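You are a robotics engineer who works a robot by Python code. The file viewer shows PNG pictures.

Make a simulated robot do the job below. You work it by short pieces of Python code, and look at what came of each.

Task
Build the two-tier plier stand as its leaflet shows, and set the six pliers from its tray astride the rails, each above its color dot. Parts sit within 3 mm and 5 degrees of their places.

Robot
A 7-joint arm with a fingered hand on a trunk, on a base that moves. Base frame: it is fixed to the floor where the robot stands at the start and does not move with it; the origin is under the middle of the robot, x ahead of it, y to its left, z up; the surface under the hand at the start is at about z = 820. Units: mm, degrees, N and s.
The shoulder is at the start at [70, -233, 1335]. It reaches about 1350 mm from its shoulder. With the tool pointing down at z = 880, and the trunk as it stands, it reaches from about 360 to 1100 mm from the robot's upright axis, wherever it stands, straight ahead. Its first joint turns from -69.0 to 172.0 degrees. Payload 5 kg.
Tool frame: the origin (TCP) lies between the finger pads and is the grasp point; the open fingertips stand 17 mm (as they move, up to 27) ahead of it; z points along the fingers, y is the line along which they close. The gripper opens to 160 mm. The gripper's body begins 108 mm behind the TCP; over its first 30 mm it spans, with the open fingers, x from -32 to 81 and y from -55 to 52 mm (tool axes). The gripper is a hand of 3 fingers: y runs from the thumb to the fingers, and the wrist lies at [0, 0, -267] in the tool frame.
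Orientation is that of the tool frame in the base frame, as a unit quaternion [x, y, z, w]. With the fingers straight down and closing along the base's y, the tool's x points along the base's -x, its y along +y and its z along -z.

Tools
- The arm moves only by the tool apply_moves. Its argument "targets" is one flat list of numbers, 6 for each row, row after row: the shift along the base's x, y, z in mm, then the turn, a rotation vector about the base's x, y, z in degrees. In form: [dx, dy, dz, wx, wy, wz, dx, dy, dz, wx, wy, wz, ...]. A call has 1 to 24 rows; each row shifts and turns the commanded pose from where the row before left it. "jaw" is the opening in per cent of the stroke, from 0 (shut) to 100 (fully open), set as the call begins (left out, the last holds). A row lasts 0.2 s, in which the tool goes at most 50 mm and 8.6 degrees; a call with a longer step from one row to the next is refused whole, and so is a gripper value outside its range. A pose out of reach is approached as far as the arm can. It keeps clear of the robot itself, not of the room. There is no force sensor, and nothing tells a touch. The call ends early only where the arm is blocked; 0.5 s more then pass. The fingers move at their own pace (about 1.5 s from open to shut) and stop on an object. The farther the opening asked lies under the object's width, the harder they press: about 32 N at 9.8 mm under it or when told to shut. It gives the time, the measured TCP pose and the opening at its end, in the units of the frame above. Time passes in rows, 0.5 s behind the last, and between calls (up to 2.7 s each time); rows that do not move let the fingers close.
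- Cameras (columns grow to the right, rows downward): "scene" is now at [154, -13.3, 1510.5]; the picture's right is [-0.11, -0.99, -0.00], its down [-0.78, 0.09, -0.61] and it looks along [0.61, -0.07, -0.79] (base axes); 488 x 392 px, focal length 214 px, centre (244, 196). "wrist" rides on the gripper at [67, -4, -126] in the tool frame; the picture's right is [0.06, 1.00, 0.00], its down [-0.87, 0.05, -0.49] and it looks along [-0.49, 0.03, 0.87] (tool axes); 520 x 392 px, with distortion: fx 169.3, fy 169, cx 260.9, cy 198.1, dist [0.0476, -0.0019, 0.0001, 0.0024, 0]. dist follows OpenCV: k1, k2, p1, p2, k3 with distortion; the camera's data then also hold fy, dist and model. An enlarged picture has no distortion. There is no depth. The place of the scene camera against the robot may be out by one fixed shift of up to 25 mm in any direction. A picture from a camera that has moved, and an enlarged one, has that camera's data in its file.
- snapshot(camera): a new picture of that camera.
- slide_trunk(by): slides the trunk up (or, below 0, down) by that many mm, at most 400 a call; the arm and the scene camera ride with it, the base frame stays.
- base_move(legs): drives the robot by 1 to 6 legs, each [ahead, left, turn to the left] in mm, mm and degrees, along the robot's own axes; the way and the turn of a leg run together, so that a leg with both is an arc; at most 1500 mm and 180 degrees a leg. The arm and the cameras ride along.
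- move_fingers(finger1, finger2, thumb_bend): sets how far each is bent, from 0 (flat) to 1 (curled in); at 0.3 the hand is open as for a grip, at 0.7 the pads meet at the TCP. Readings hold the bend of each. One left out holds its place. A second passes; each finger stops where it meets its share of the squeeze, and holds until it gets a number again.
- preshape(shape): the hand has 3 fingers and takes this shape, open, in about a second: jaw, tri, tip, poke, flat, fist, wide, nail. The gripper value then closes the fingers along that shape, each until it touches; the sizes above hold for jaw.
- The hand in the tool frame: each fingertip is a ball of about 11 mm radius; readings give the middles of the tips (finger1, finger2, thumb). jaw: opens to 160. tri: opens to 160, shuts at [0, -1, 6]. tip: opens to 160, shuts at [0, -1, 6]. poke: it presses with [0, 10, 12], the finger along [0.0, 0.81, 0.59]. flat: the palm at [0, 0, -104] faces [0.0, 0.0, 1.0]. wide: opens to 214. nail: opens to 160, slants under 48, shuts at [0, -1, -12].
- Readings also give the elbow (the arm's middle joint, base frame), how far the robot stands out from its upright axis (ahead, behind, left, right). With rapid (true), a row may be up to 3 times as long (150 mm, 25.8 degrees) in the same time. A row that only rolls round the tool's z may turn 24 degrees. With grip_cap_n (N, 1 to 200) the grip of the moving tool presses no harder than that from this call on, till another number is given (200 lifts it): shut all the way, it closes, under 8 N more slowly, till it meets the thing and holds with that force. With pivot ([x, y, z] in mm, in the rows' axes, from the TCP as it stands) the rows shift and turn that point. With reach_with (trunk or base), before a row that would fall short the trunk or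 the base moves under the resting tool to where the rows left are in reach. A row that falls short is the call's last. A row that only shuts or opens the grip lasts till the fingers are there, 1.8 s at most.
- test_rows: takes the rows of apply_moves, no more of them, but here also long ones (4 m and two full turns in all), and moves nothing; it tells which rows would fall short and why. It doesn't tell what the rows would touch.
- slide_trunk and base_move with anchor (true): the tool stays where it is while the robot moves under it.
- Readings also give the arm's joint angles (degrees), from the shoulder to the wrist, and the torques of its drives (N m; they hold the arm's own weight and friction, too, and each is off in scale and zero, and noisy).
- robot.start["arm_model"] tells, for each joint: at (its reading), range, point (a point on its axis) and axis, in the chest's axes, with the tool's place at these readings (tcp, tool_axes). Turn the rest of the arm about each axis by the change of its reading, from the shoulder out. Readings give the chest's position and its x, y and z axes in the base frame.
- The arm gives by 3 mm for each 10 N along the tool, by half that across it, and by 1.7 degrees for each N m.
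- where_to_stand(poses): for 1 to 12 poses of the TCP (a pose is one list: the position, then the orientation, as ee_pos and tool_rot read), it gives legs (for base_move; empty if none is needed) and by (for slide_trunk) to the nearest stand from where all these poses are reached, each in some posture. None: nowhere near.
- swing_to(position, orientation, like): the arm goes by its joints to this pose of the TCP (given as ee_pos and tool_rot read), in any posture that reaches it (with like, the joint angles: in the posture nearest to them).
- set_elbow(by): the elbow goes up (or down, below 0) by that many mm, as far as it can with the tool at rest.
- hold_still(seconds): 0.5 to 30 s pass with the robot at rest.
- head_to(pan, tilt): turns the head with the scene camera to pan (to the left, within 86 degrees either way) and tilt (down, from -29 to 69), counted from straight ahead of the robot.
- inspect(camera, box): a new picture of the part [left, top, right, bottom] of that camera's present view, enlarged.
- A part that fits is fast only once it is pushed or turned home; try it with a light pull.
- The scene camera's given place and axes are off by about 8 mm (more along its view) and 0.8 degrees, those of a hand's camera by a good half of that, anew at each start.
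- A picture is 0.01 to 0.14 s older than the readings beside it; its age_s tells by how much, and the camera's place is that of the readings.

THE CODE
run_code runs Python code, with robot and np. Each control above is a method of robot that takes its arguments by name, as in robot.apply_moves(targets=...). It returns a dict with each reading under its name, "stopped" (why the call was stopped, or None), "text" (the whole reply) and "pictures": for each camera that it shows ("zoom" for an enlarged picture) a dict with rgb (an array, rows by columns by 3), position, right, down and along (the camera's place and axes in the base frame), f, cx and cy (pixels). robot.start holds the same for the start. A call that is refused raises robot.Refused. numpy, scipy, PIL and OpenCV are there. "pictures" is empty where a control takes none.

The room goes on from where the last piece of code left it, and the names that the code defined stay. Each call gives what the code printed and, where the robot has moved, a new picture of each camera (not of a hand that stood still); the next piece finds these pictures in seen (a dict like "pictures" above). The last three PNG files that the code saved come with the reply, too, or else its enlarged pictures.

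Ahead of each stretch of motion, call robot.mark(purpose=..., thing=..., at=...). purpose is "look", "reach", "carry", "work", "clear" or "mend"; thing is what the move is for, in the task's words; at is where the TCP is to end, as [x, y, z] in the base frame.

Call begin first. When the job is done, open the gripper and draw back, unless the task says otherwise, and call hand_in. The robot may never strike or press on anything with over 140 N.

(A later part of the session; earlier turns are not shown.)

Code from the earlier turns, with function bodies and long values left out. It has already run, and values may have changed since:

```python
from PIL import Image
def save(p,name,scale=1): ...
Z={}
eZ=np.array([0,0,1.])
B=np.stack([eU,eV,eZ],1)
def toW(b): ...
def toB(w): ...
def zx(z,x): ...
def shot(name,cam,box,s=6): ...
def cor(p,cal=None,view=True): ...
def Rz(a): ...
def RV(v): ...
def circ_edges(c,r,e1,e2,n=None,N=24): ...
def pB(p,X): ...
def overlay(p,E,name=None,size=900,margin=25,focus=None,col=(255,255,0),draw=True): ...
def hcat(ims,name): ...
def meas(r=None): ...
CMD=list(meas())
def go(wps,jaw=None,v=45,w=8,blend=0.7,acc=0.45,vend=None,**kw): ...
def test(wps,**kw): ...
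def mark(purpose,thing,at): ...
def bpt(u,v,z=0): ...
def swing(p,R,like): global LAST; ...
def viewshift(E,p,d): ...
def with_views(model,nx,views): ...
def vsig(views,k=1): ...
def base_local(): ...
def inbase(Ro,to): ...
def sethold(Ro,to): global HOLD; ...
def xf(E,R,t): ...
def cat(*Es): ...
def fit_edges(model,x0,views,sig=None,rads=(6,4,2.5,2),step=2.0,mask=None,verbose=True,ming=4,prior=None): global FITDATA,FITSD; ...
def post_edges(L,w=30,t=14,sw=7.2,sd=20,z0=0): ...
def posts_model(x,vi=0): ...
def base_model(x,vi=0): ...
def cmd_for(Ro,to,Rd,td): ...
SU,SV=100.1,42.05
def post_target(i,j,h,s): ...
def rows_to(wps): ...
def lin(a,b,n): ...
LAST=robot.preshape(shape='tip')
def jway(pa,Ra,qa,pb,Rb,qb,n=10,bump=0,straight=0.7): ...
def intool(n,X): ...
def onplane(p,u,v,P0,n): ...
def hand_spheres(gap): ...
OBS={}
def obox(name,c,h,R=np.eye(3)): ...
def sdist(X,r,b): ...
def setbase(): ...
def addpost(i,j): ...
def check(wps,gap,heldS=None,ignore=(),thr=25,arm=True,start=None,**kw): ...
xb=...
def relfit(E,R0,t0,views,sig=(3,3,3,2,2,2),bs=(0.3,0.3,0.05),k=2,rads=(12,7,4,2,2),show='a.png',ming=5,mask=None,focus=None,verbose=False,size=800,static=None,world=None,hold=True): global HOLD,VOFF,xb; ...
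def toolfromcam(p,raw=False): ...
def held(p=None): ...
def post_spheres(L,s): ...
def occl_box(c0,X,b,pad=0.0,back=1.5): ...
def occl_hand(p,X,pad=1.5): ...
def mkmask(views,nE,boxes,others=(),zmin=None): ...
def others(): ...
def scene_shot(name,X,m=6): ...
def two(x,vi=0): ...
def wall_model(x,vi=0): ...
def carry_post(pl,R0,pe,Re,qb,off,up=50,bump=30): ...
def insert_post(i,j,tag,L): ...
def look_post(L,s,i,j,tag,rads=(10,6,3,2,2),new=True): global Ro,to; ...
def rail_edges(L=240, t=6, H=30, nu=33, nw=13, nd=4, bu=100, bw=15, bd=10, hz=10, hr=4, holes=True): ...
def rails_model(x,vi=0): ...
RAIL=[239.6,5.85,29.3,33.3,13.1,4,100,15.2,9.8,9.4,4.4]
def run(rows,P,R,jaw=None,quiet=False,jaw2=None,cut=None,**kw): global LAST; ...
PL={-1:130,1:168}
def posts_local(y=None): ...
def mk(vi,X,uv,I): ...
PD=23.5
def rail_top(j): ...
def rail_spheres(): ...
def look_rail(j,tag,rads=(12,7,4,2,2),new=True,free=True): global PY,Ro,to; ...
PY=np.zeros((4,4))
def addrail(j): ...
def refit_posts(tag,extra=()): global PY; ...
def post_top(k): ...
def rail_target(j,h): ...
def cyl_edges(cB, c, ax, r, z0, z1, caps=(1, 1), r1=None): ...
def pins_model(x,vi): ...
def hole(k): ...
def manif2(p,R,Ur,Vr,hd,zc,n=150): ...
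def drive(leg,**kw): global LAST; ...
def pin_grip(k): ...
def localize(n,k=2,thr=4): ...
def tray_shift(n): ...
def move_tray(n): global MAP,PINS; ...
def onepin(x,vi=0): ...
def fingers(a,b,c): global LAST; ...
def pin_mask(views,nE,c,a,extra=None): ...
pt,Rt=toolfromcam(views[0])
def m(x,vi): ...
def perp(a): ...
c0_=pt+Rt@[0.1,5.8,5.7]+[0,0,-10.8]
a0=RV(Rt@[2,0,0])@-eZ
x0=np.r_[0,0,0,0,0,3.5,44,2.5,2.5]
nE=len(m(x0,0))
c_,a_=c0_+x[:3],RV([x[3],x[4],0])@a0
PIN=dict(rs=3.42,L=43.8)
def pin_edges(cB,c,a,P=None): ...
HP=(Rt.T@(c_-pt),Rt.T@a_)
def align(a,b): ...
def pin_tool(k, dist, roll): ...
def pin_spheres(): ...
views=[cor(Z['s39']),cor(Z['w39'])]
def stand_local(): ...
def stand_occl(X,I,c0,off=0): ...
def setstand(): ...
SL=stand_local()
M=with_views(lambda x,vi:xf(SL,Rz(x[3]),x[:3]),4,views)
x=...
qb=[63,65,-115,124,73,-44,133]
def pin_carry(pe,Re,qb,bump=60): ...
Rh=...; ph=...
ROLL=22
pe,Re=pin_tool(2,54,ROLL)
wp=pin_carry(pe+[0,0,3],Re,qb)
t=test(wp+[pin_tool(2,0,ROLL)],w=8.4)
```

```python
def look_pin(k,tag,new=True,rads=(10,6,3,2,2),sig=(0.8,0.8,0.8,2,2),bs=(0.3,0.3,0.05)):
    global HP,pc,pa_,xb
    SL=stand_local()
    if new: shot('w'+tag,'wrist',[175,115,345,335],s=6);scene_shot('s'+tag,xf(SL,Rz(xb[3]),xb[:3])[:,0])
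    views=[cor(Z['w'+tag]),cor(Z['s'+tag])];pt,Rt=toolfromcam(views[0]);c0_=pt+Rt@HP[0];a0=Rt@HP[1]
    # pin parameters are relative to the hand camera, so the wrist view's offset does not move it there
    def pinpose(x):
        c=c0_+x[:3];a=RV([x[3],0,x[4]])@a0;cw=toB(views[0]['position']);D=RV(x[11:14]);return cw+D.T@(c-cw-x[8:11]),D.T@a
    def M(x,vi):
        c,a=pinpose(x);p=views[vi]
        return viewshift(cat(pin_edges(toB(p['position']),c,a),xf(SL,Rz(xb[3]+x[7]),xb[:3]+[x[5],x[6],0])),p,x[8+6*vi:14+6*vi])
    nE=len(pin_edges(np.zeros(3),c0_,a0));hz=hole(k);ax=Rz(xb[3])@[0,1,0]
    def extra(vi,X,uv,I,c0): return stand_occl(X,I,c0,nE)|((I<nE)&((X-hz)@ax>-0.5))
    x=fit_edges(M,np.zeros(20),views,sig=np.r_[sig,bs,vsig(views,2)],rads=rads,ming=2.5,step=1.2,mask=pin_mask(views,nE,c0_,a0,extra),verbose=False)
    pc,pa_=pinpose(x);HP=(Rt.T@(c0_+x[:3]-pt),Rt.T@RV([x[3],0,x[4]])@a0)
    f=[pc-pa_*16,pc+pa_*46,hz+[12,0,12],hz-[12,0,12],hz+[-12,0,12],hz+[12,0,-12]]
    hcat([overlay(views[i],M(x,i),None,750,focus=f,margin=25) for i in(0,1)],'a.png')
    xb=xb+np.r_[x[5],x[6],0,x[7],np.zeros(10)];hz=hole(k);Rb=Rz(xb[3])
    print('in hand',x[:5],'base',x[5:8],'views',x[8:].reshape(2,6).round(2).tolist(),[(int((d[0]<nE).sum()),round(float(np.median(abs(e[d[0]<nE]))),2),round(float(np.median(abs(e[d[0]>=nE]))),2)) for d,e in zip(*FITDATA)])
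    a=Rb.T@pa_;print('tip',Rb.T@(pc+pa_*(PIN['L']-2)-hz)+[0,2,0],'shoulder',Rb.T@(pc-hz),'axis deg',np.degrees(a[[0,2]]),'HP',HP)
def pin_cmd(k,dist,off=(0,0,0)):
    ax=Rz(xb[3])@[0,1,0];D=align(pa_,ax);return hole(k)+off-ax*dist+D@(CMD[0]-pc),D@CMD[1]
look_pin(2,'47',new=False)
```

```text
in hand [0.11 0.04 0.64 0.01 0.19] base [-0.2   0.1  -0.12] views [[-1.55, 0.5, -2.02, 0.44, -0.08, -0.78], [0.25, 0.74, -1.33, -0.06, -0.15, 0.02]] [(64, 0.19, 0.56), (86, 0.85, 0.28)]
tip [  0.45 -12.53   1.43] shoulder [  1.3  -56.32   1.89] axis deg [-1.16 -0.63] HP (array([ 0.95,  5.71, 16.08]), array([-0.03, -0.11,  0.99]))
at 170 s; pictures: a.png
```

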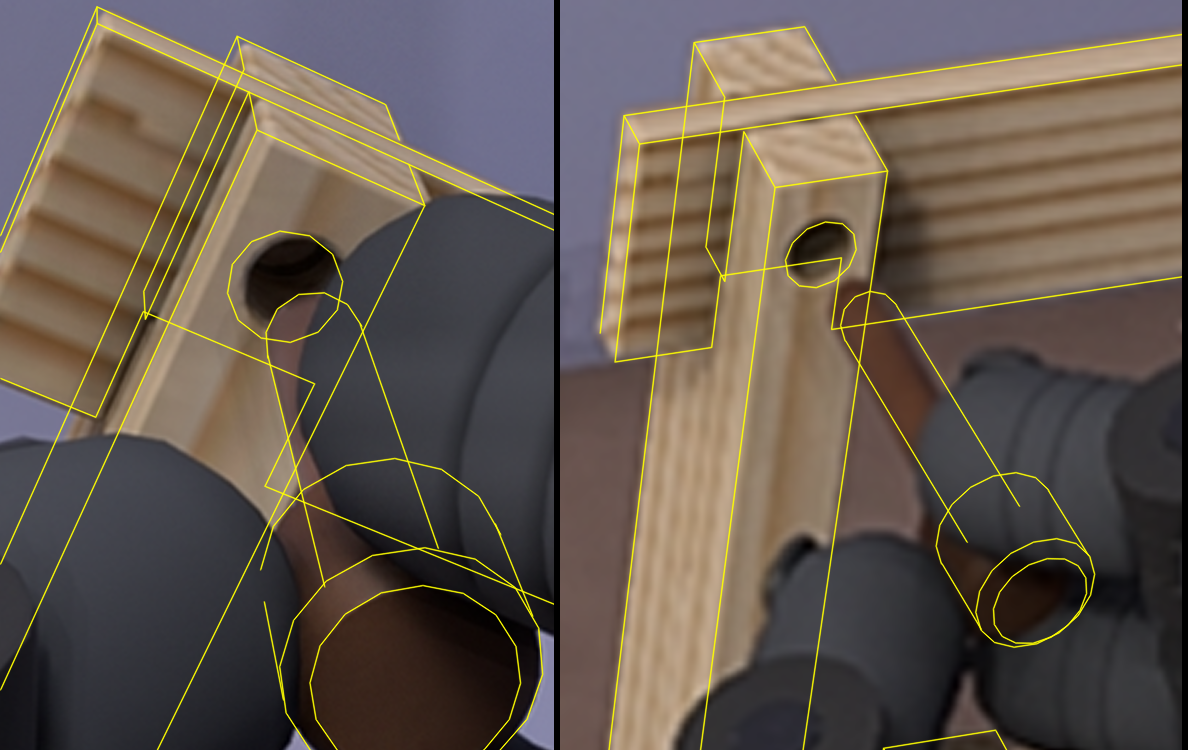

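```python
import inspect as _i
k=2;hz=hole(k)
f=[pc-pa_*16,pc+pa_*46,hz+[14,0,14],hz-[14,0,14],hz+[-14,0,14],hz+[14,0,-14]]
vs=[cor(Z['w47']),cor(Z['s47'])]
hcat([overlay(vs[i],[],None,800,focus=f,margin=30,draw=False) for i in(0,1)],'a.png')
SLx=xf(stand_local(),Rz(xb[3]),xb[:3])
hcat([overlay(vs[i],cat(pin_edges(toB(vs[i]['position']),pc,pa_),SLx),None,800,focus=f,margin=30) for i in(0,1)],'b.png')
print(meas(),toolfromcam(vs[0]))
```

```text
(array([736.51, 605.75, 980.9 ]), array([[-0.37,  0.93,  0.06],
       [-0.04, -0.08,  1.  ],
       [ 0.93,  0.37,  0.06]])) (array([737.24, 605.44, 980.37]), array([[-0.38,  0.93,  0.06],
       [-0.04, -0.08,  1.  ],
       [ 0.93,  0.37,  0.06]]))
at 170 s; pictures: a.png, b.png
```

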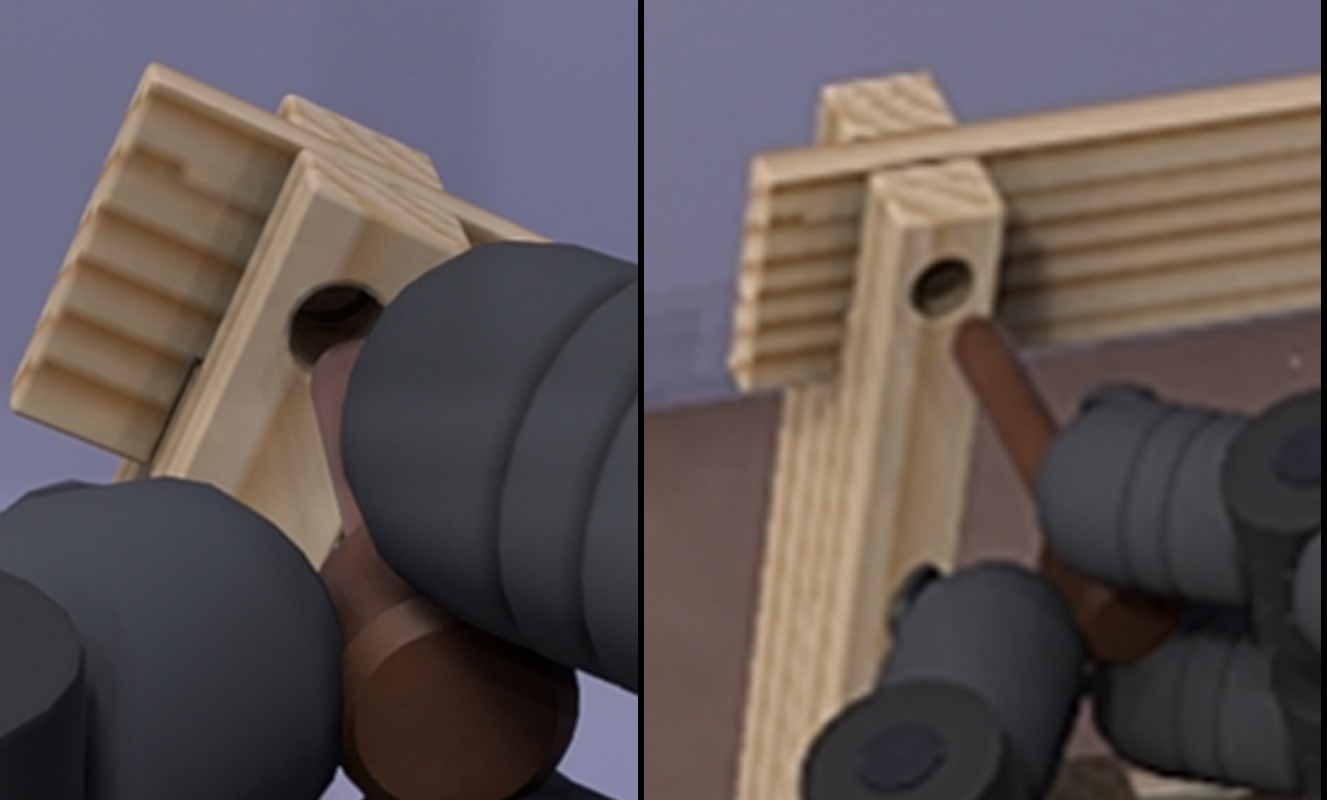

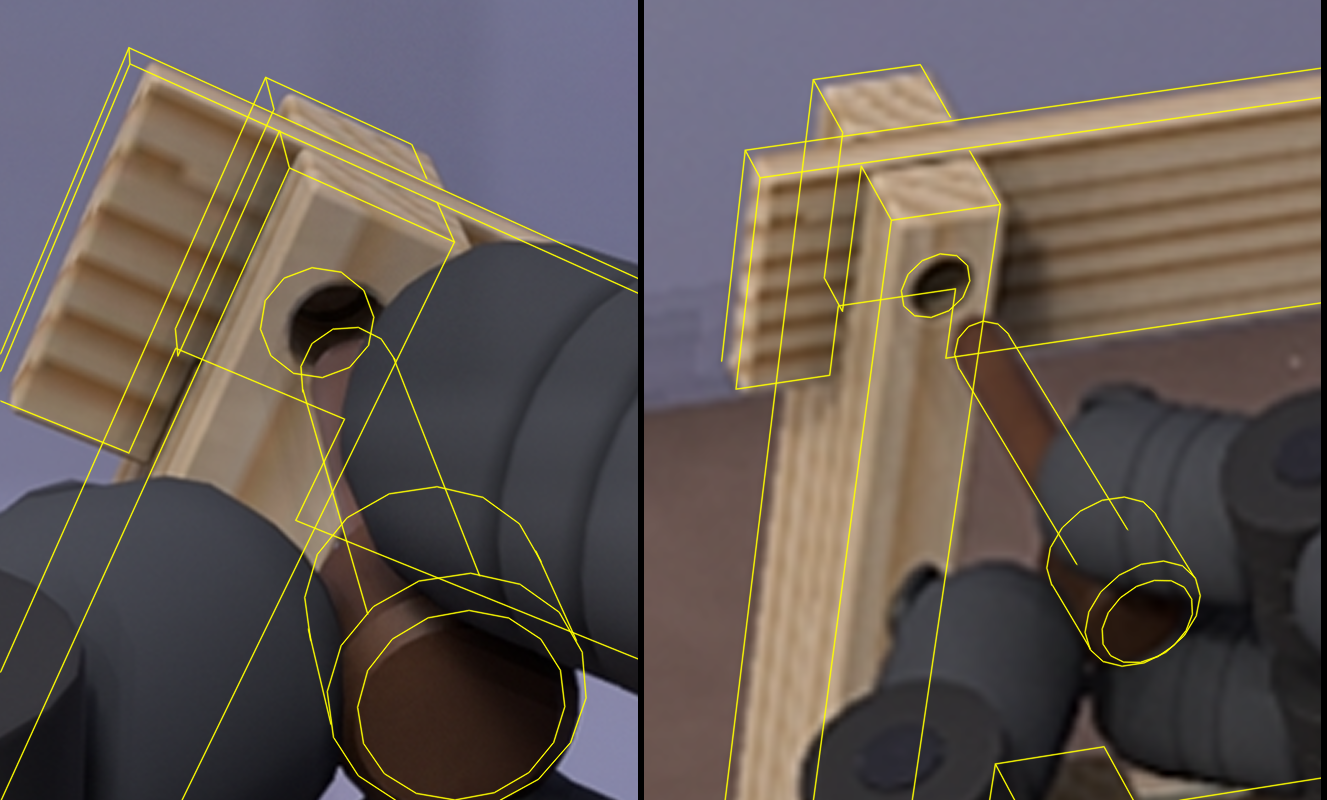

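```python
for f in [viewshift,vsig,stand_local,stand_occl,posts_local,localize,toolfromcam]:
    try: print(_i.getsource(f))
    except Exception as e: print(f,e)
print(PIN,PY,RAIL)
```

```text
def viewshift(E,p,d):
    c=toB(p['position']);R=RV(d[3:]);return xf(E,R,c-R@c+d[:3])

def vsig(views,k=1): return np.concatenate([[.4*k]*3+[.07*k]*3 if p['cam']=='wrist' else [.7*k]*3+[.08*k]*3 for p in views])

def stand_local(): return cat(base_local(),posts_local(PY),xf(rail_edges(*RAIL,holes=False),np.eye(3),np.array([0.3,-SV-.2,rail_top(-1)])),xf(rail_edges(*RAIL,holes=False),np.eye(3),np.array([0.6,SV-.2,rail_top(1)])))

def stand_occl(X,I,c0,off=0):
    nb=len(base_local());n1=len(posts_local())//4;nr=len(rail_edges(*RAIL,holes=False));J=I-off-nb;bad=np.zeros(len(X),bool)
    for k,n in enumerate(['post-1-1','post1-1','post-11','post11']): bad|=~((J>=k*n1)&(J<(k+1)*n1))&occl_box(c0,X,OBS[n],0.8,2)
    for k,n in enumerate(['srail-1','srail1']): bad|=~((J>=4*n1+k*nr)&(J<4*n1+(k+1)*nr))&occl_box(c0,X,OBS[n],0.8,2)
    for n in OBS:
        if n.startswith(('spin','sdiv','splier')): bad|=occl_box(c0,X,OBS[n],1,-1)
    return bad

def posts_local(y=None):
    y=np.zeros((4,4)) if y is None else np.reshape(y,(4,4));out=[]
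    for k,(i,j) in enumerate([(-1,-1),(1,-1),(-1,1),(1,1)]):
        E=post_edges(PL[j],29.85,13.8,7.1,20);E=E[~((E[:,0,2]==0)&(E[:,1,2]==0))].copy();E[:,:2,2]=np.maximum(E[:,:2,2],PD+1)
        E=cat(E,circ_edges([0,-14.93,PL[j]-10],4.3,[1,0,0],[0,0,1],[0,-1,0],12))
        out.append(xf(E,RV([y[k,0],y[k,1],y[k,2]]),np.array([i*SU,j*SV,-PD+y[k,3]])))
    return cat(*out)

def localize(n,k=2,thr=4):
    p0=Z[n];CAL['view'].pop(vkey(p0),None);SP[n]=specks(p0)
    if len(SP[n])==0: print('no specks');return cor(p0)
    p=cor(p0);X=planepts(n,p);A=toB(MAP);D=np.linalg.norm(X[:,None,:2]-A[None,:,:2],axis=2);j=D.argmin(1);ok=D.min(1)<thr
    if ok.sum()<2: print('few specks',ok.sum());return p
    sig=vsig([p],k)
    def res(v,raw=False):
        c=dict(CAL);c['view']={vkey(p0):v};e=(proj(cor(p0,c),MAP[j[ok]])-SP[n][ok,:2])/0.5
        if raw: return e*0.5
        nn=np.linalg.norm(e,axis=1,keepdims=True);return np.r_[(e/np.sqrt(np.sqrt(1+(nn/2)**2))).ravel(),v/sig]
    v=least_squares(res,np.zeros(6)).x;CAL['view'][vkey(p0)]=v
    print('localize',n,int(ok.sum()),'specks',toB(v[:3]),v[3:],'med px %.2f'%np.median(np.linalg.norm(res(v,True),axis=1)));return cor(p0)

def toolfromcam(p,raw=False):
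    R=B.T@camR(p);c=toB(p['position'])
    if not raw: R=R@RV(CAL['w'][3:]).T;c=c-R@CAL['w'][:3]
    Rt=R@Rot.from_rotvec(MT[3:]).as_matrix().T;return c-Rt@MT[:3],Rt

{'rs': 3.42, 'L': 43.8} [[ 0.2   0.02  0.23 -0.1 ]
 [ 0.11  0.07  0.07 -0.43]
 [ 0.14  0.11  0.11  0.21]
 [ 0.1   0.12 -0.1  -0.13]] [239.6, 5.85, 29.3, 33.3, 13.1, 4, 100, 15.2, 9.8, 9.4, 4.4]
at 170 s; pictures: none, as the robot has not moved
```

```python
xb[:4]=[840.55,652.72,848.7,1.59]
def fit_view(p,k,c=None,a=None,near=70,starts=None,kk=3):
    SL=xf(stand_local(),Rz(xb[3]),xb[:3]);hz=hole(k);c0=toB(p['position'])
    # rotation about the hole instead of about the camera keeps the shift interpretable
    def M(x,vi): return viewshift(SL,p,x)
    def mask(vi,X,uv,I):
        bad=occl_hand(p,X,1.5)|stand_occl(X,I,c0,0)
        if c is not None:
            d=X-c0;L=np.linalg.norm(d,axis=1);d/=L[:,None]
            for s in np.arange(-12,PIN['L'],2.):
                q=c+a*s-c0;t=d@q;bad|=(np.sqrt(np.maximum(q@q-t*t,0))<(8.5 if s<0 else PIN['rs']+1.5))&(t<L)
        return ~bad
    best=None;e1,e2=perp((hz-c0)/np.linalg.norm(hz-c0))
    for s in (starts or [(0,0),(1.6,0),(-1.6,0),(0,1.6),(0,-1.6),(1.6,1.6),(-1.6,1.6),(1.6,-1.6),(-1.6,-1.6)]):
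        x0=np.r_[e1*s[0]+e2*s[1],0,0,0]
        x=fit_edges(M,x0,[p],sig=vsig([p],kk),rads=(5,3,2,2),ming=2.5,step=1.5,mask=mask,verbose=False)
        e=FITDATA[1][0];w=FITDATA[0][0][4];sc=(w*np.exp(-(e/0.7)**2)).sum()
        if best is None or sc>best[0]: best=(sc,x,len(e),np.median(abs(e)))
    return best
for i in(0,1):
    b=fit_view(vs[i],2,pc,pa_);print(b)
    globals()['vb%d'%i]=b[1]
SLx=xf(stand_local(),Rz(xb[3]),xb[:3])
hcat([overlay(vs[i],viewshift(SLx,vs[i],[vb0,vb1][i]),None,800,focus=f,margin=30) for i in(0,1)] if False else [overlay(vs[i],viewshift(SLx,vs[i],[vb0,vb1][i]),None,800,focus=[pc-pa_*16,pc+pa_*46,hz+[14,0,14],hz-[14,0,14],hz+[-14,0,14],hz+[14,0,-14]],margin=30) for i in(0,1)],'a.png')
```

```text
(np.float64(297.038217282952), array([ 2.14, -0.6 , -0.44,  0.03, -0.11,  0.13]), 562, np.float64(0.4684100416254049))
(np.float64(1446.3915126040076), array([-0.86,  2.17, -0.35, -0.11, -0.09, -0.1 ]), 2007, np.float64(0.28733207860337107))
at 170 s; pictures: a.png
```

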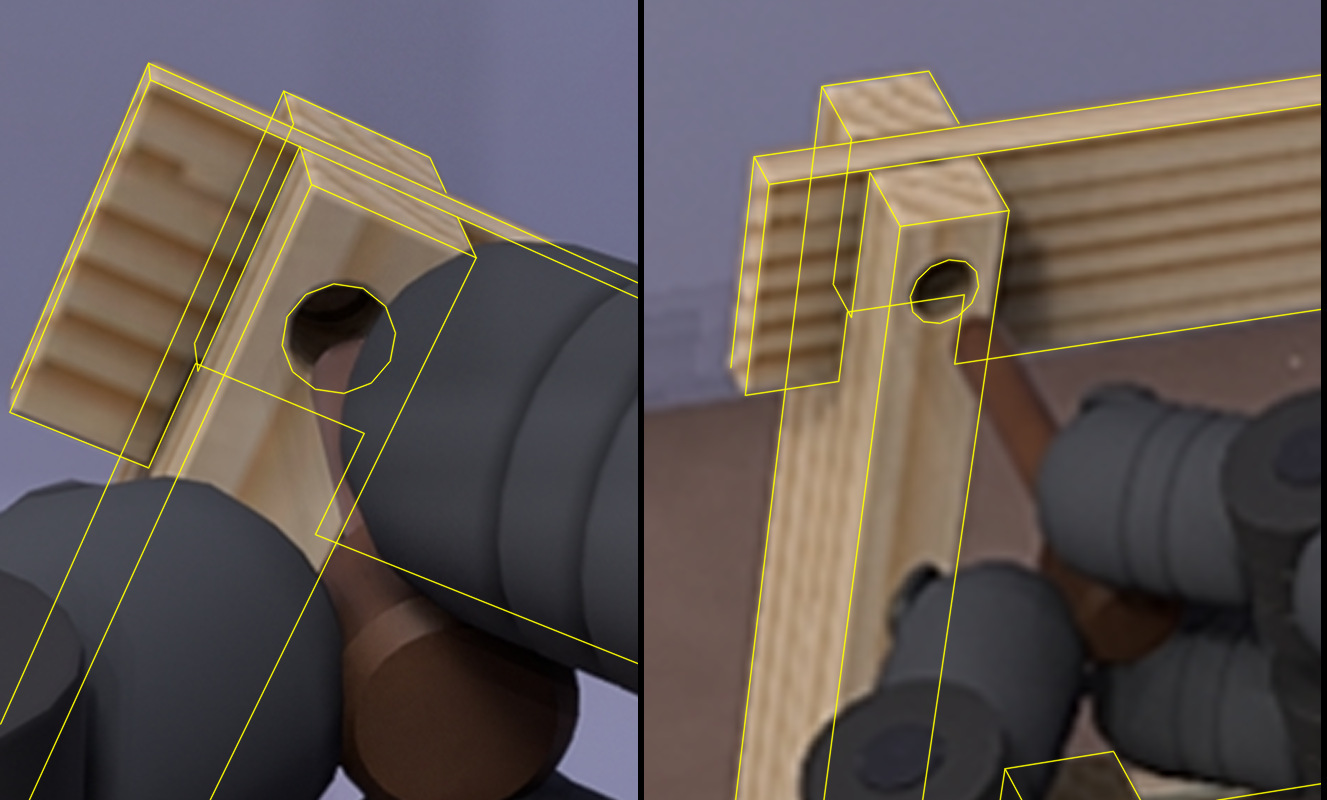

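```python
def unshift(p,d):
    # picture with its camera moved so that the stand model sits right without a shift
    c=toB(p['position']);R=RV(d[3:]);q=dict(p)
    q['position']=toW(c-R.T@d[:3])
    for n in('right','down','along'): q[n]=B@(R.T@(B.T@np.array(p[n])))
    return q
us=[unshift(vs[0],vb0),unshift(vs[1],vb1)]
print(np.abs(pB(us[0],SLx[:,0][300:305])-pB(vs[0],viewshift(SLx,vs[0],vb0)[:,0][300:305])).max())
def hole_edges(k,d=(0,0),r=4.0):
    Rb=Rz(xb[3]);return cat(circ_edges(hole(k)+Rb@[d[0],0.07,d[1]],r,Rb@[1,0,0],[0,0,1],Rb@[0,-1,0],24))
for i in(0,1):
    p=us[i]
    def mask(vi,X,uv,I):
        c0=toB(p['position']);bad=occl_hand(p,X,0.5)
        if i==0: bad|=(X[:,2]<hole(2)[2]-1.5)&(X[:,0]>hole(2)[0]-3)
        return ~bad
    x=fit_edges(lambda x,vi:hole_edges(2,x[:2],x[2]),[0,0.4,4.0],[p],sig=[1,1,1],rads=(3,2,2),step=0.5,mask=mask,ming=2.5)
pt,Rt=toolfromcam(us[0]);print(pt,Rt,meas()[0],CMD[0])
```

```text
6.821210263296962e-13
x [-0.11  0.35  3.92] 
sd [0.08 0.08 0.08] 
 n/med [(24, 0.23)]
x [-0.39  0.65  3.83] 
sd [0.11 0.11 0.08] 
 n/med [(48, 0.04)]
[735.29 605.93 980.68] [[-0.37  0.93  0.06]
 [-0.04 -0.08  1.  ]
 [ 0.93  0.37  0.06]] [736.51 605.75 980.9 ] [735.83 607.12 982.97]
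at 170 s; pictures: none, as the robot has not moved
```

```python
def hole(k): return bpt(*(post_top(k)+[0,-15,-9.55]))
def posts_local(y=None):
    y=np.zeros((4,4)) if y is None else np.reshape(y,(4,4));out=[]
    for k,(i,j) in enumerate([(-1,-1),(1,-1),(-1,1),(1,1)]):
        E=post_edges(PL[j],29.85,13.8,7.1,20);E=E[~((E[:,0,2]==0)&(E[:,1,2]==0))].copy();E[:,:2,2]=np.maximum(E[:,:2,2],PD+1)
        E=cat(E,circ_edges([0,-14.93,PL[j]-9.55],3.9,[1,0,0],[0,0,1],[0,-1,0],12))
        out.append(xf(E,RV([y[k,0],y[k,1],y[k,2]]),np.array([i*SU,j*SV,-PD+y[k,3]])))
    return cat(*out)
def fit_pin(us,k,HP0,sig=(0.8,0.6,0.8,2.5,2.5),show=True):
    pt,Rt=toolfromcam(us[0]);c0_=pt+Rt@HP0[0];a0=Rt@HP0[1];hz=hole(k);Rb=Rz(xb[3]);ax=Rb@[0,1,0]
    nE=len(pin_edges(np.zeros(3),c0_,a0));pp=lambda x:(c0_+x[:3],RV([x[3],0,x[4]])@a0)
    M=lambda x,vi:pin_edges(toB(us[vi]['position']),*pp(x))
    extra=lambda vi,X,uv,I,c0:((X-hz)@ax>-0.5)|stand_occl(X,np.full(len(X),-1),c0,0)
    best=None
    for s in [(0,0),(2,0),(-2,0),(0,2),(0,-2)]:
        xs=np.r_[0,0,0,s]
        x=fit_edges(M,xs,us,sig=np.r_[sig[:3],50,50],rads=(6,3,2,2),ming=2,step=0.8,mask=pin_mask(us,nE,*pp(xs),extra),verbose=False,prior=lambda x:x[3:]/np.array(sig[3:]))
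        sc=sum((d[4]*np.exp(-(e/0.7)**2)).sum() for d,e in zip(*FITDATA) if d is not None)
        if best is None or sc>best[0]: best=(sc,x,[(len(e),round(float(np.median(abs(e))),2)) for e in FITDATA[1]],FITSD)
    x=best[1];c,a=pp(x);print(best)
    f=[c-a*16,c+a*46,hz+[12,0,12],hz-[12,0,12],hz+[-12,0,12],hz+[12,0,-12]]
    if show: hcat([overlay(us[i],cat(M(x,i),hole_edges(k,r=3.9)),None,750,focus=f,margin=25) for i in range(len(us))],'a.png')
    a_=Rb.T@a;print('tip',Rb.T@(c+a*(PIN['L']-2)-hz)+[0,2,0],'shoulder',Rb.T@(c-hz),'axis deg',np.degrees(a_[[0,2]]),'HP',Rt.T@(c-pt),Rt.T@a)
    return c,a,(Rt.T@(c-pt),Rt.T@a)
pc,pa_,HP1=fit_pin(us,2,(np.array([0.4,5.37,15.99]),HP[1]))
```

```text
(np.float64(160.66822827046047), array([0.38, 1.  , 0.29, 0.16, 0.06]), [(109, 0.2), (170, 0.38)], array([0.07, 0.24, 0.1 , 0.08, 0.07]))
tip [ -0.24 -10.38   0.45] shoulder [ -0.12 -54.18   0.49] axis deg [-0.18 -0.06] HP [ 0.49  5.75 17.02] [-0.03 -0.11  0.99]
at 170 s; pictures: a.png
```

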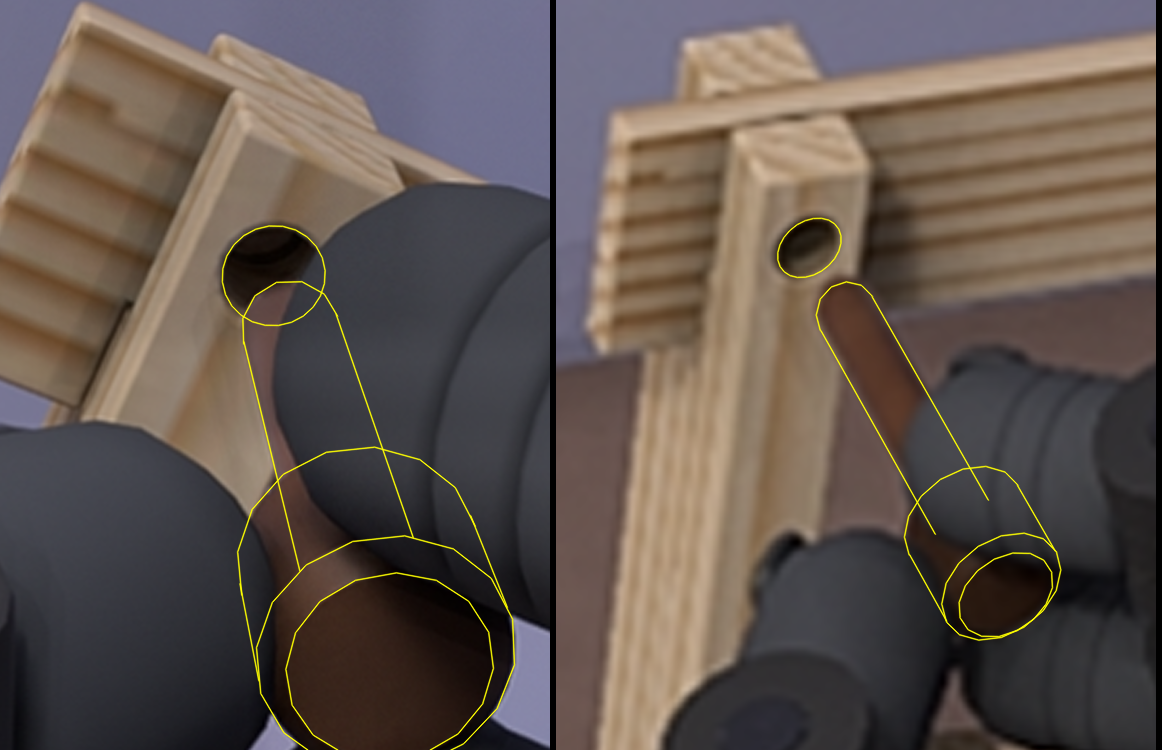

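```python
HP=HP1
def look_pin(k,tag,new=True,sig=(0.8,0.6,0.8,2.5,2.5),ms=True):
    global HP,pc,pa_,us
    SL=xf(stand_local(),Rz(xb[3]),xb[:3])
    if new: shot('w'+tag,'wrist',[175,115,345,335],s=6);scene_shot('s'+tag,SL[:,0])
    vs=[cor(Z['w'+tag]),cor(Z['s'+tag])];pt,Rt=toolfromcam(vs[0]);c=pt+Rt@HP[0];a=Rt@HP[1];us=[]
    for p in vs:
        b=fit_view(p,k,c,a,starts=None if p['cam']=='wrist' else [(0,0),(1.5,0),(-1.5,0)]);print(p['cam'],b[1],b[2],round(float(b[3]),2));us.append(unshift(p,b[1]))
    pc,pa_,HP=fit_pin(us,k,HP,sig)
mark('work','pin',pin_cmd(2,0)[0])
p1,R1=pin_cmd(2,36)
go([(p1,R1)],v=6)
print(meas()[0],CMD[0]);look_pin(2,'48')
```

```text
t 171.7 pos [735.65 624.57 980.9 ] err [ 0.27 -0.76 -1.56] rot err [-0.26  0.12  0.22] gap 11.0 stopped None 
 q [27.6, 57.3, -70.8, 119.9, 69.6, -34.5, 95.7] tau [26.57, 23.7, 15.66, 13.31, 1.8, 1.59, -0.11] 
 tips [[14.8, 10.0, 6.9], [-14.6, 8.4, 6.3], [-0.1, -11.1, 5.7]] [0.7, 0.7, 0.7]
[735.65 624.57 980.9 ] [735.39 625.32 982.46]
wrist [ 2.47  1.24  0.94 -0.5   0.02  0.13] 636 0.49
scene [-1.04  1.93 -1.02 -0.08 -0.13 -0.09] 1901 0.26
(np.float64(103.36741871886923), array([-0.02,  0.1 , -0.22, -0.83,  0.28]), [(93, 0.48), (154, 0.43)], array([0.08, 0.25, 0.12, 0.29, 0.22]))
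tip [0.   7.63 0.19] shoulder [  0.29 -36.17   0.5 ] axis deg [-0.39 -0.43] HP [ 0.3   5.64 17.11] [-0.04 -0.12  0.99]
at 172 s; pictures: scene, wrist, a.png
```

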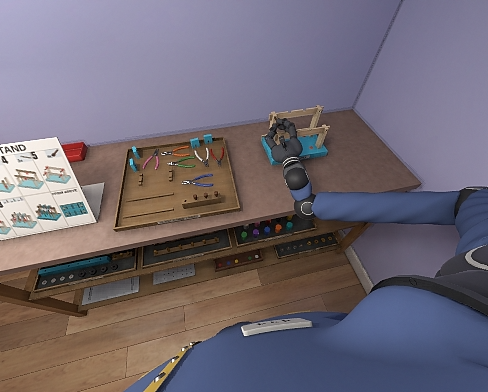

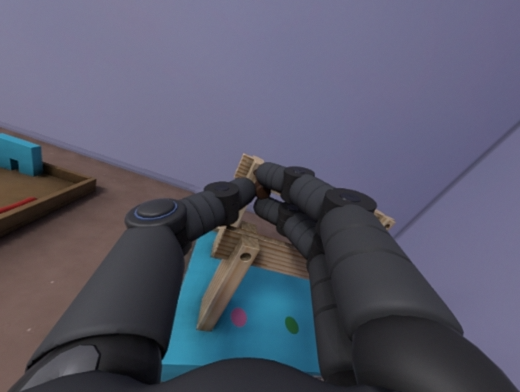

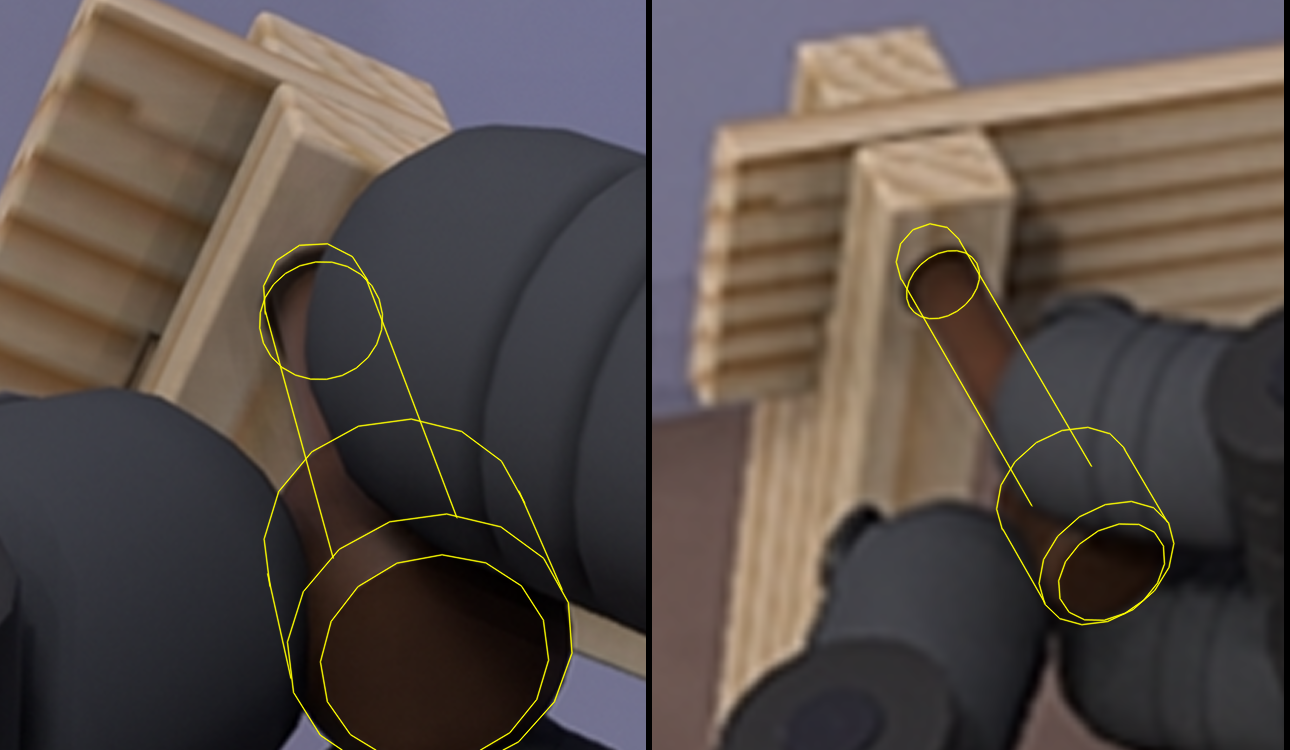

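```python
p1,R1=pin_cmd(2,3)
go([(p1,CMD[1])],v=6)
print(meas()[0],CMD[0]);look_pin(2,'49')
```

```text
t 173.7 pos [733.72 658.08 981.  ] err [-0.35 -0.45 -0.85] rot err [-0.23  0.12  0.06] gap 11.0 stopped None 
 q [30.1, 56.3, -70.5, 116.6, 66.2, -35.7, 98.7] tau [28.6, 24.07, 15.89, 12.19, 1.91, 1.39, 0.0] 
 tips [[14.8, 10.0, 6.9], [-14.6, 8.4, 6.3], [-0.1, -11.1, 5.7]] [0.7, 0.7, 0.7]
[733.72 658.08 981.  ] [734.07 658.53 981.85]
wrist [ 1.38  0.68 -0.69 -0.49 -0.08  0.18] 540 0.52
scene [-3.02  1.56 -1.72 -0.05 -0.2  -0.16] 1748 0.28
(np.float64(73.66282055135822), array([-0.12, -0.83,  0.39,  0.41, -0.5 ]), [(78, 0.24), (92, 0.37)], array([0.1 , 0.26, 0.17, 0.57, 0.35]))
tip [-1.11 40.13  1.91] shoulder [-1.18 -3.67  1.95] axis deg [ 0.1  -0.06] HP [ 0.74  5.74 16.31] [-0.03 -0.11  0.99]
at 174 s; pictures: scene, wrist, a.png
```

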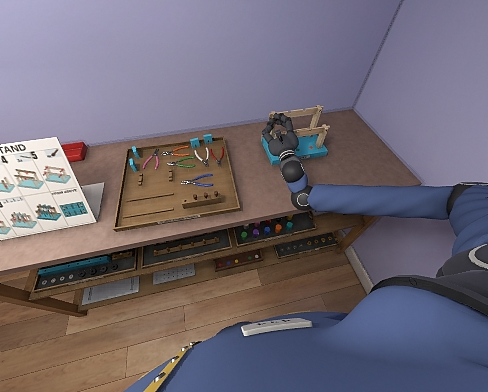

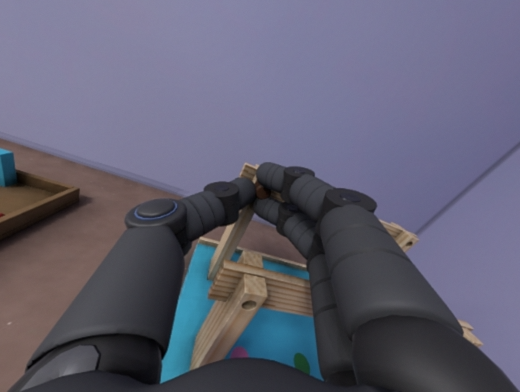

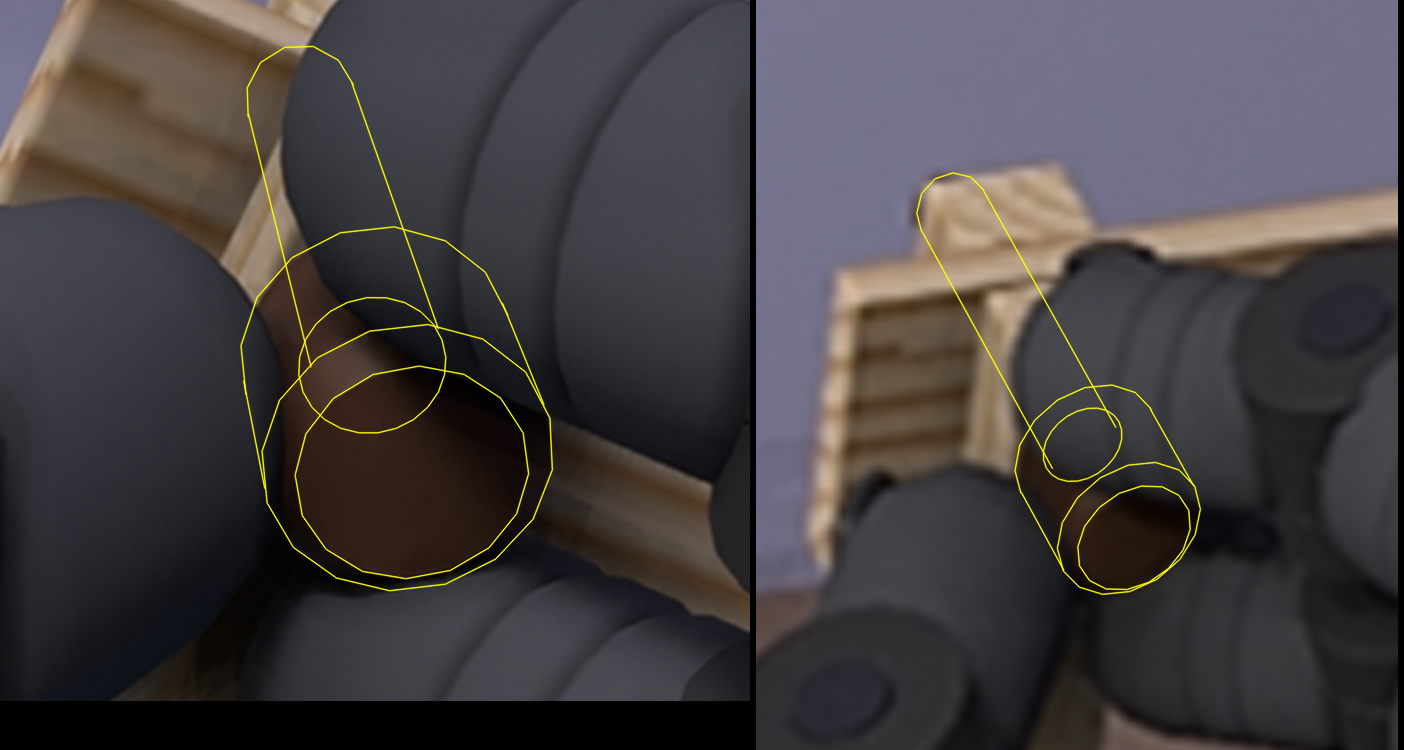

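```python
SL=xf(stand_local(),Rz(xb[3]),xb[:3])
for n in['s47','s48','s49']:
    p=Z[n];print(n,toB(p['position']),p['along'],p['rgb'].shape,p['cx'],p['cy'])
ims=[overlay(us[1] if n=='s49u' else cor(Z[n]),SL,None,1000,focus=SL[:,0],margin=25) for n in['s48','s49']]
Image.fromarray(ims[0]).save('a.png');Image.fromarray(ims[1]).save('b.png')
Image.fromarray(overlay(us[0],SL,None,1000,focus=[hole(2)+[-30,0,25],hole(2)+[40,0,-60],hole(0)+[0,0,-15]],margin=25)).save('c.png')
```

```text
s47 [ 466.08  -50.09 1504.7 ] [ 0.55  0.2  -0.81] (432, 485, 3) -66.02233597021869 582.151698464402
s48 [ 466.08  -50.09 1504.8 ] [ 0.55  0.2  -0.81] (432, 485, 3) -66.02233597021869 582.151698464402
s49 [ 466.04  -49.96 1504.1 ] [ 0.55  0.2  -0.81] (432, 485, 3) -66.02233597021869 582.151698464402
at 174 s; pictures: a.png, b.png, c.png
```

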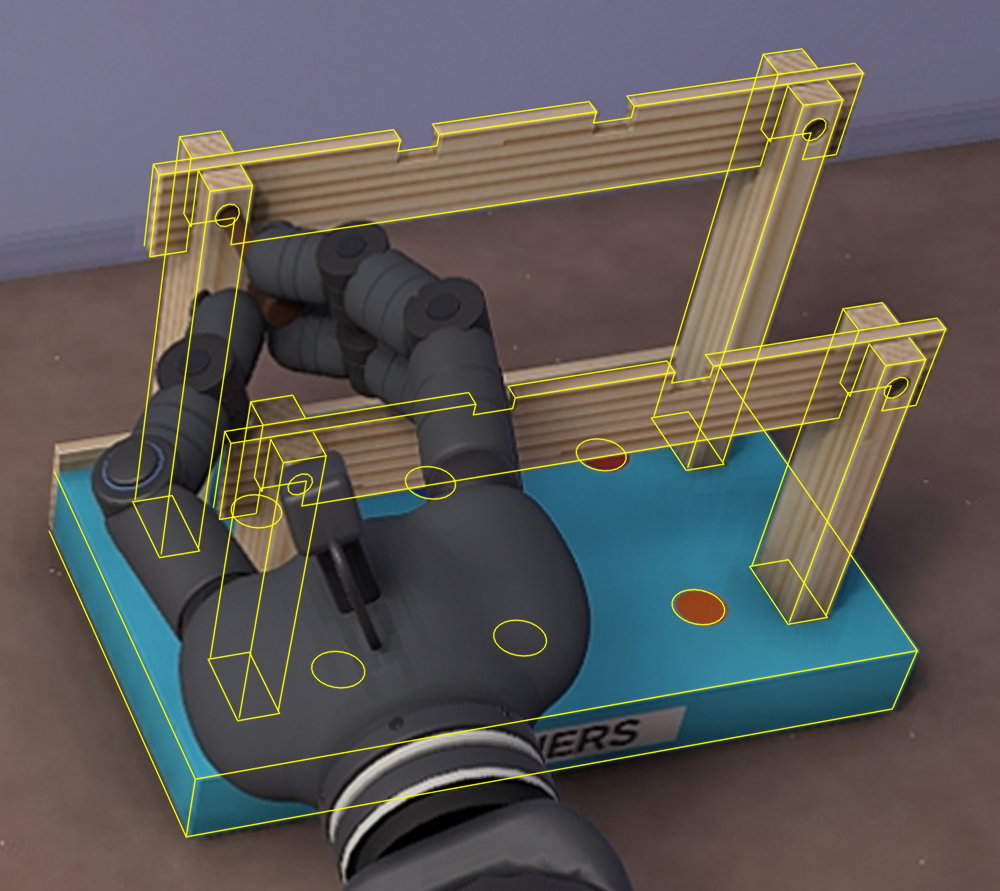

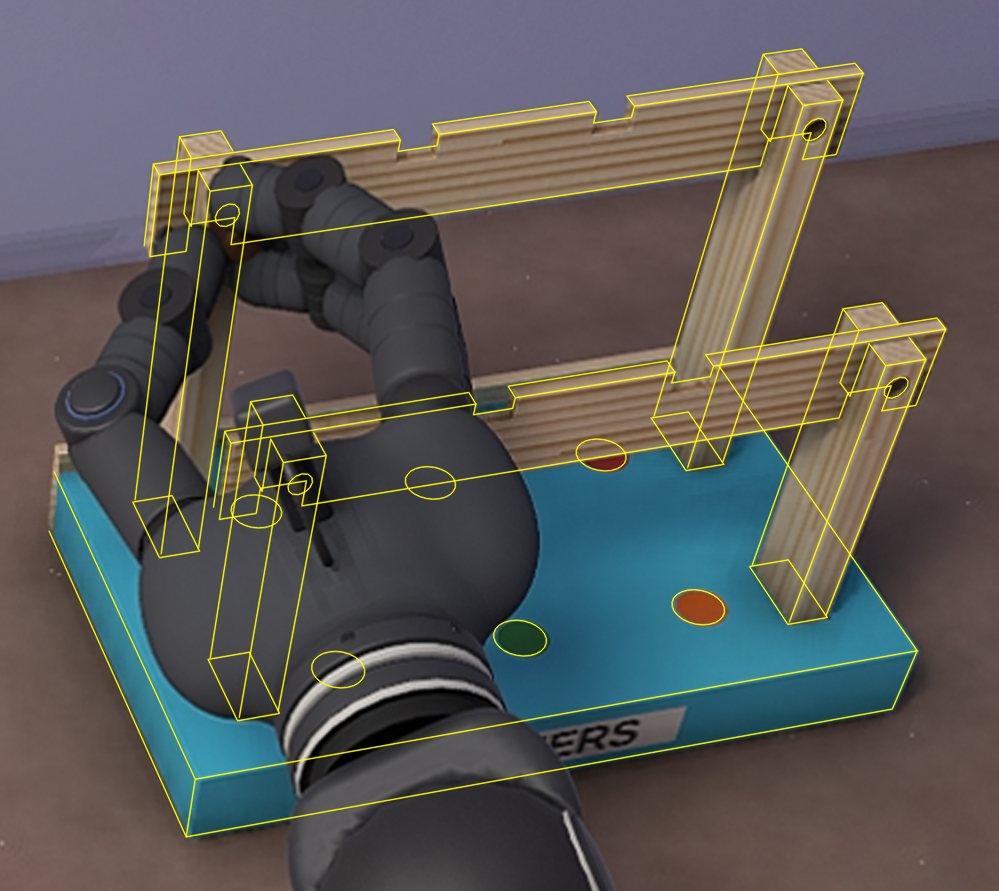

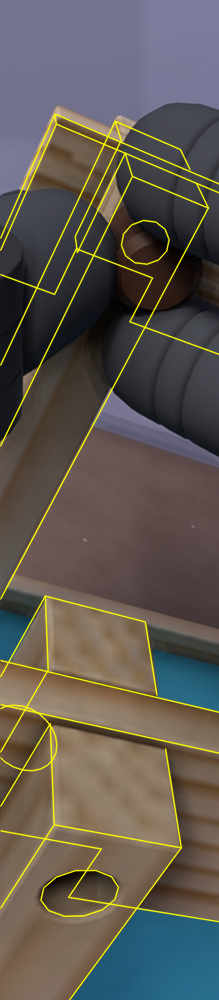

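```python
hz=hole(2);F=[hz+[-22,10,14],hz+[25,30,14],hz+[-22,10,-15]]
hcat([overlay(cor(Z[n]),SL,None,650,focus=F,margin=8) for n in['s48','s49']],'a.png')
F=[hole(3)+[-22,10,14],hole(3)+[25,30,14],hole(3)+[-22,10,-15]]
hcat([overlay(cor(Z[n]),SL,None,650,focus=F,margin=8) for n in['s48','s49']],'b.png')
hcat([overlay(us[0],SL,None,900,focus=[hz+[-25,10,14],hz+[15,30,14],hz+[-22,10,-25],hz+[15,-10,-15]],margin=25)],'c.png')
```

```text
at 174 s; pictures: a.png, b.png, c.png
```

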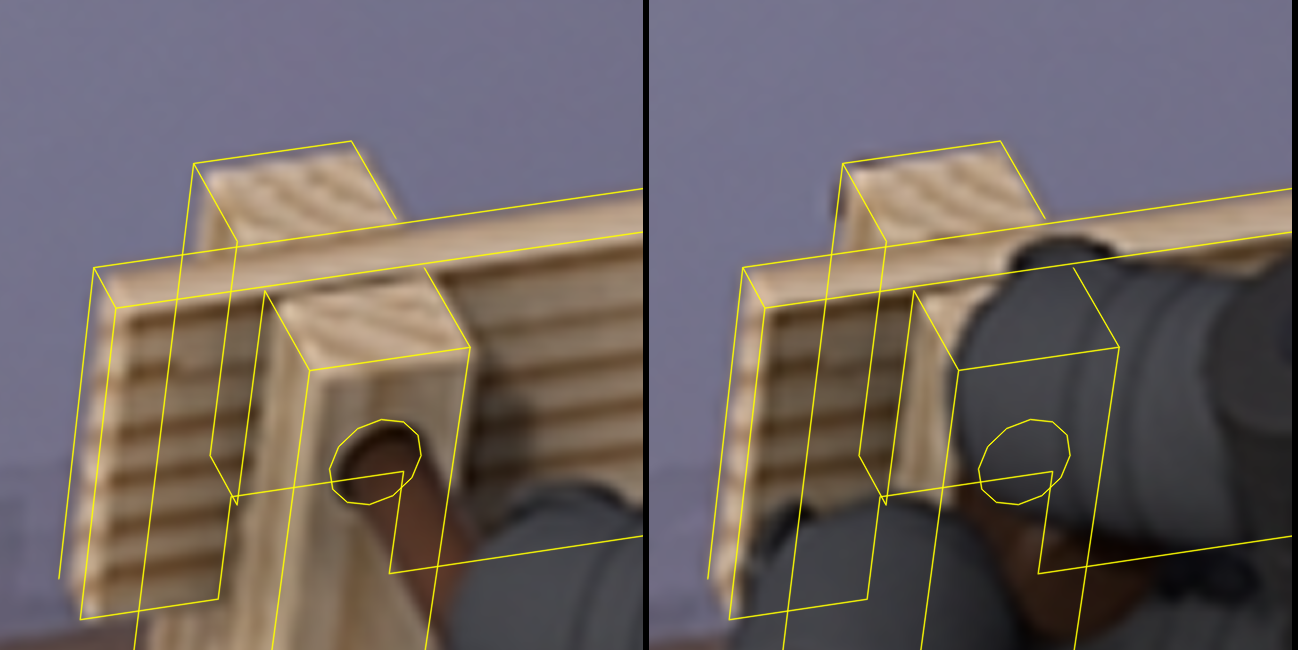

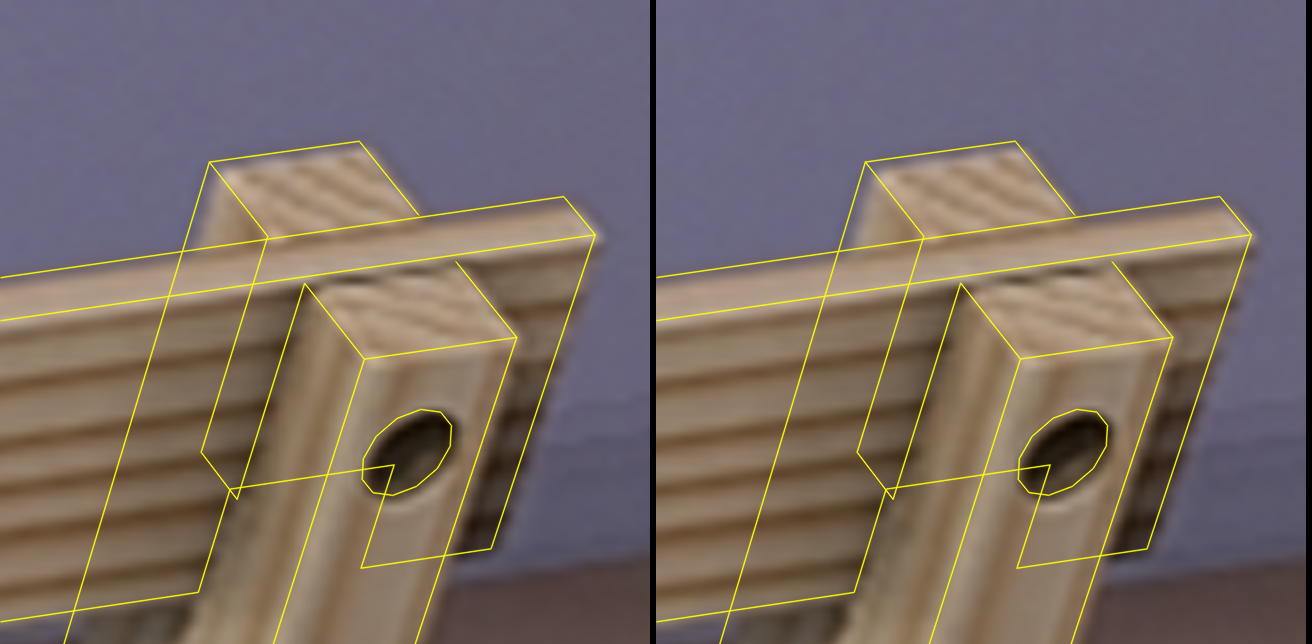

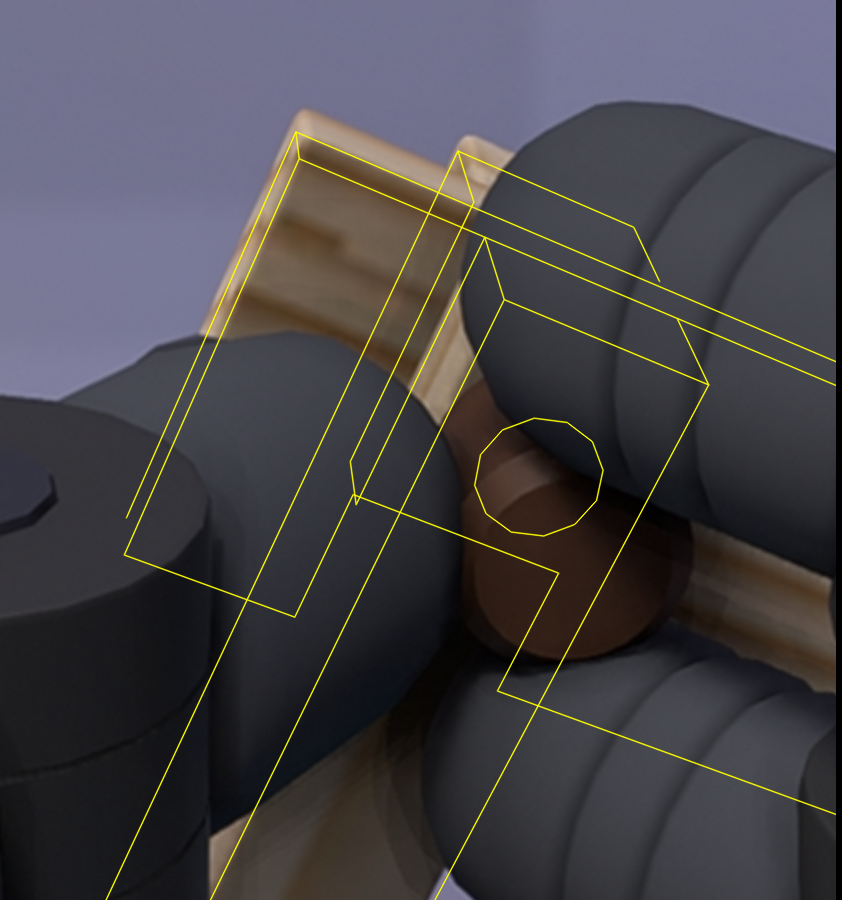

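```python
ax=Rz(xb[3])@[0,1,0]
go([(CMD[0]+ax*3.7+[0.4,0,-0.5],CMD[1])],v=3)
scene_shot('s50',SL[:,0]);shot('w50','wrist',[175,115,345,335],s=6)
F=[hz+[-22,10,14],hz+[25,30,14],hz+[-22,10,-25]]
hcat([overlay(cor(Z[n]),SL,None,650,focus=F,margin=8) for n in['s49','s50']],'a.png')
```

```text
t 174.5 pos [733.86 661.89 980.2 ] err [-0.51 -0.34 -1.15] rot err [-0.22  0.2   0.14] gap 11.0 stopped None 
 q [30.2, 56.2, -70.4, 116.2, 65.8, -35.6, 99.1] tau [28.78, 22.74, 14.58, 11.43, 1.54, 1.19, 0.04] 
 tips [[14.8, 10.0, 6.9], [-14.6, 8.4, 6.3], [-0.1, -11.1, 5.7]] [0.7, 0.71, 0.7]
at 174 s; pictures: scene, wrist, a.png
```

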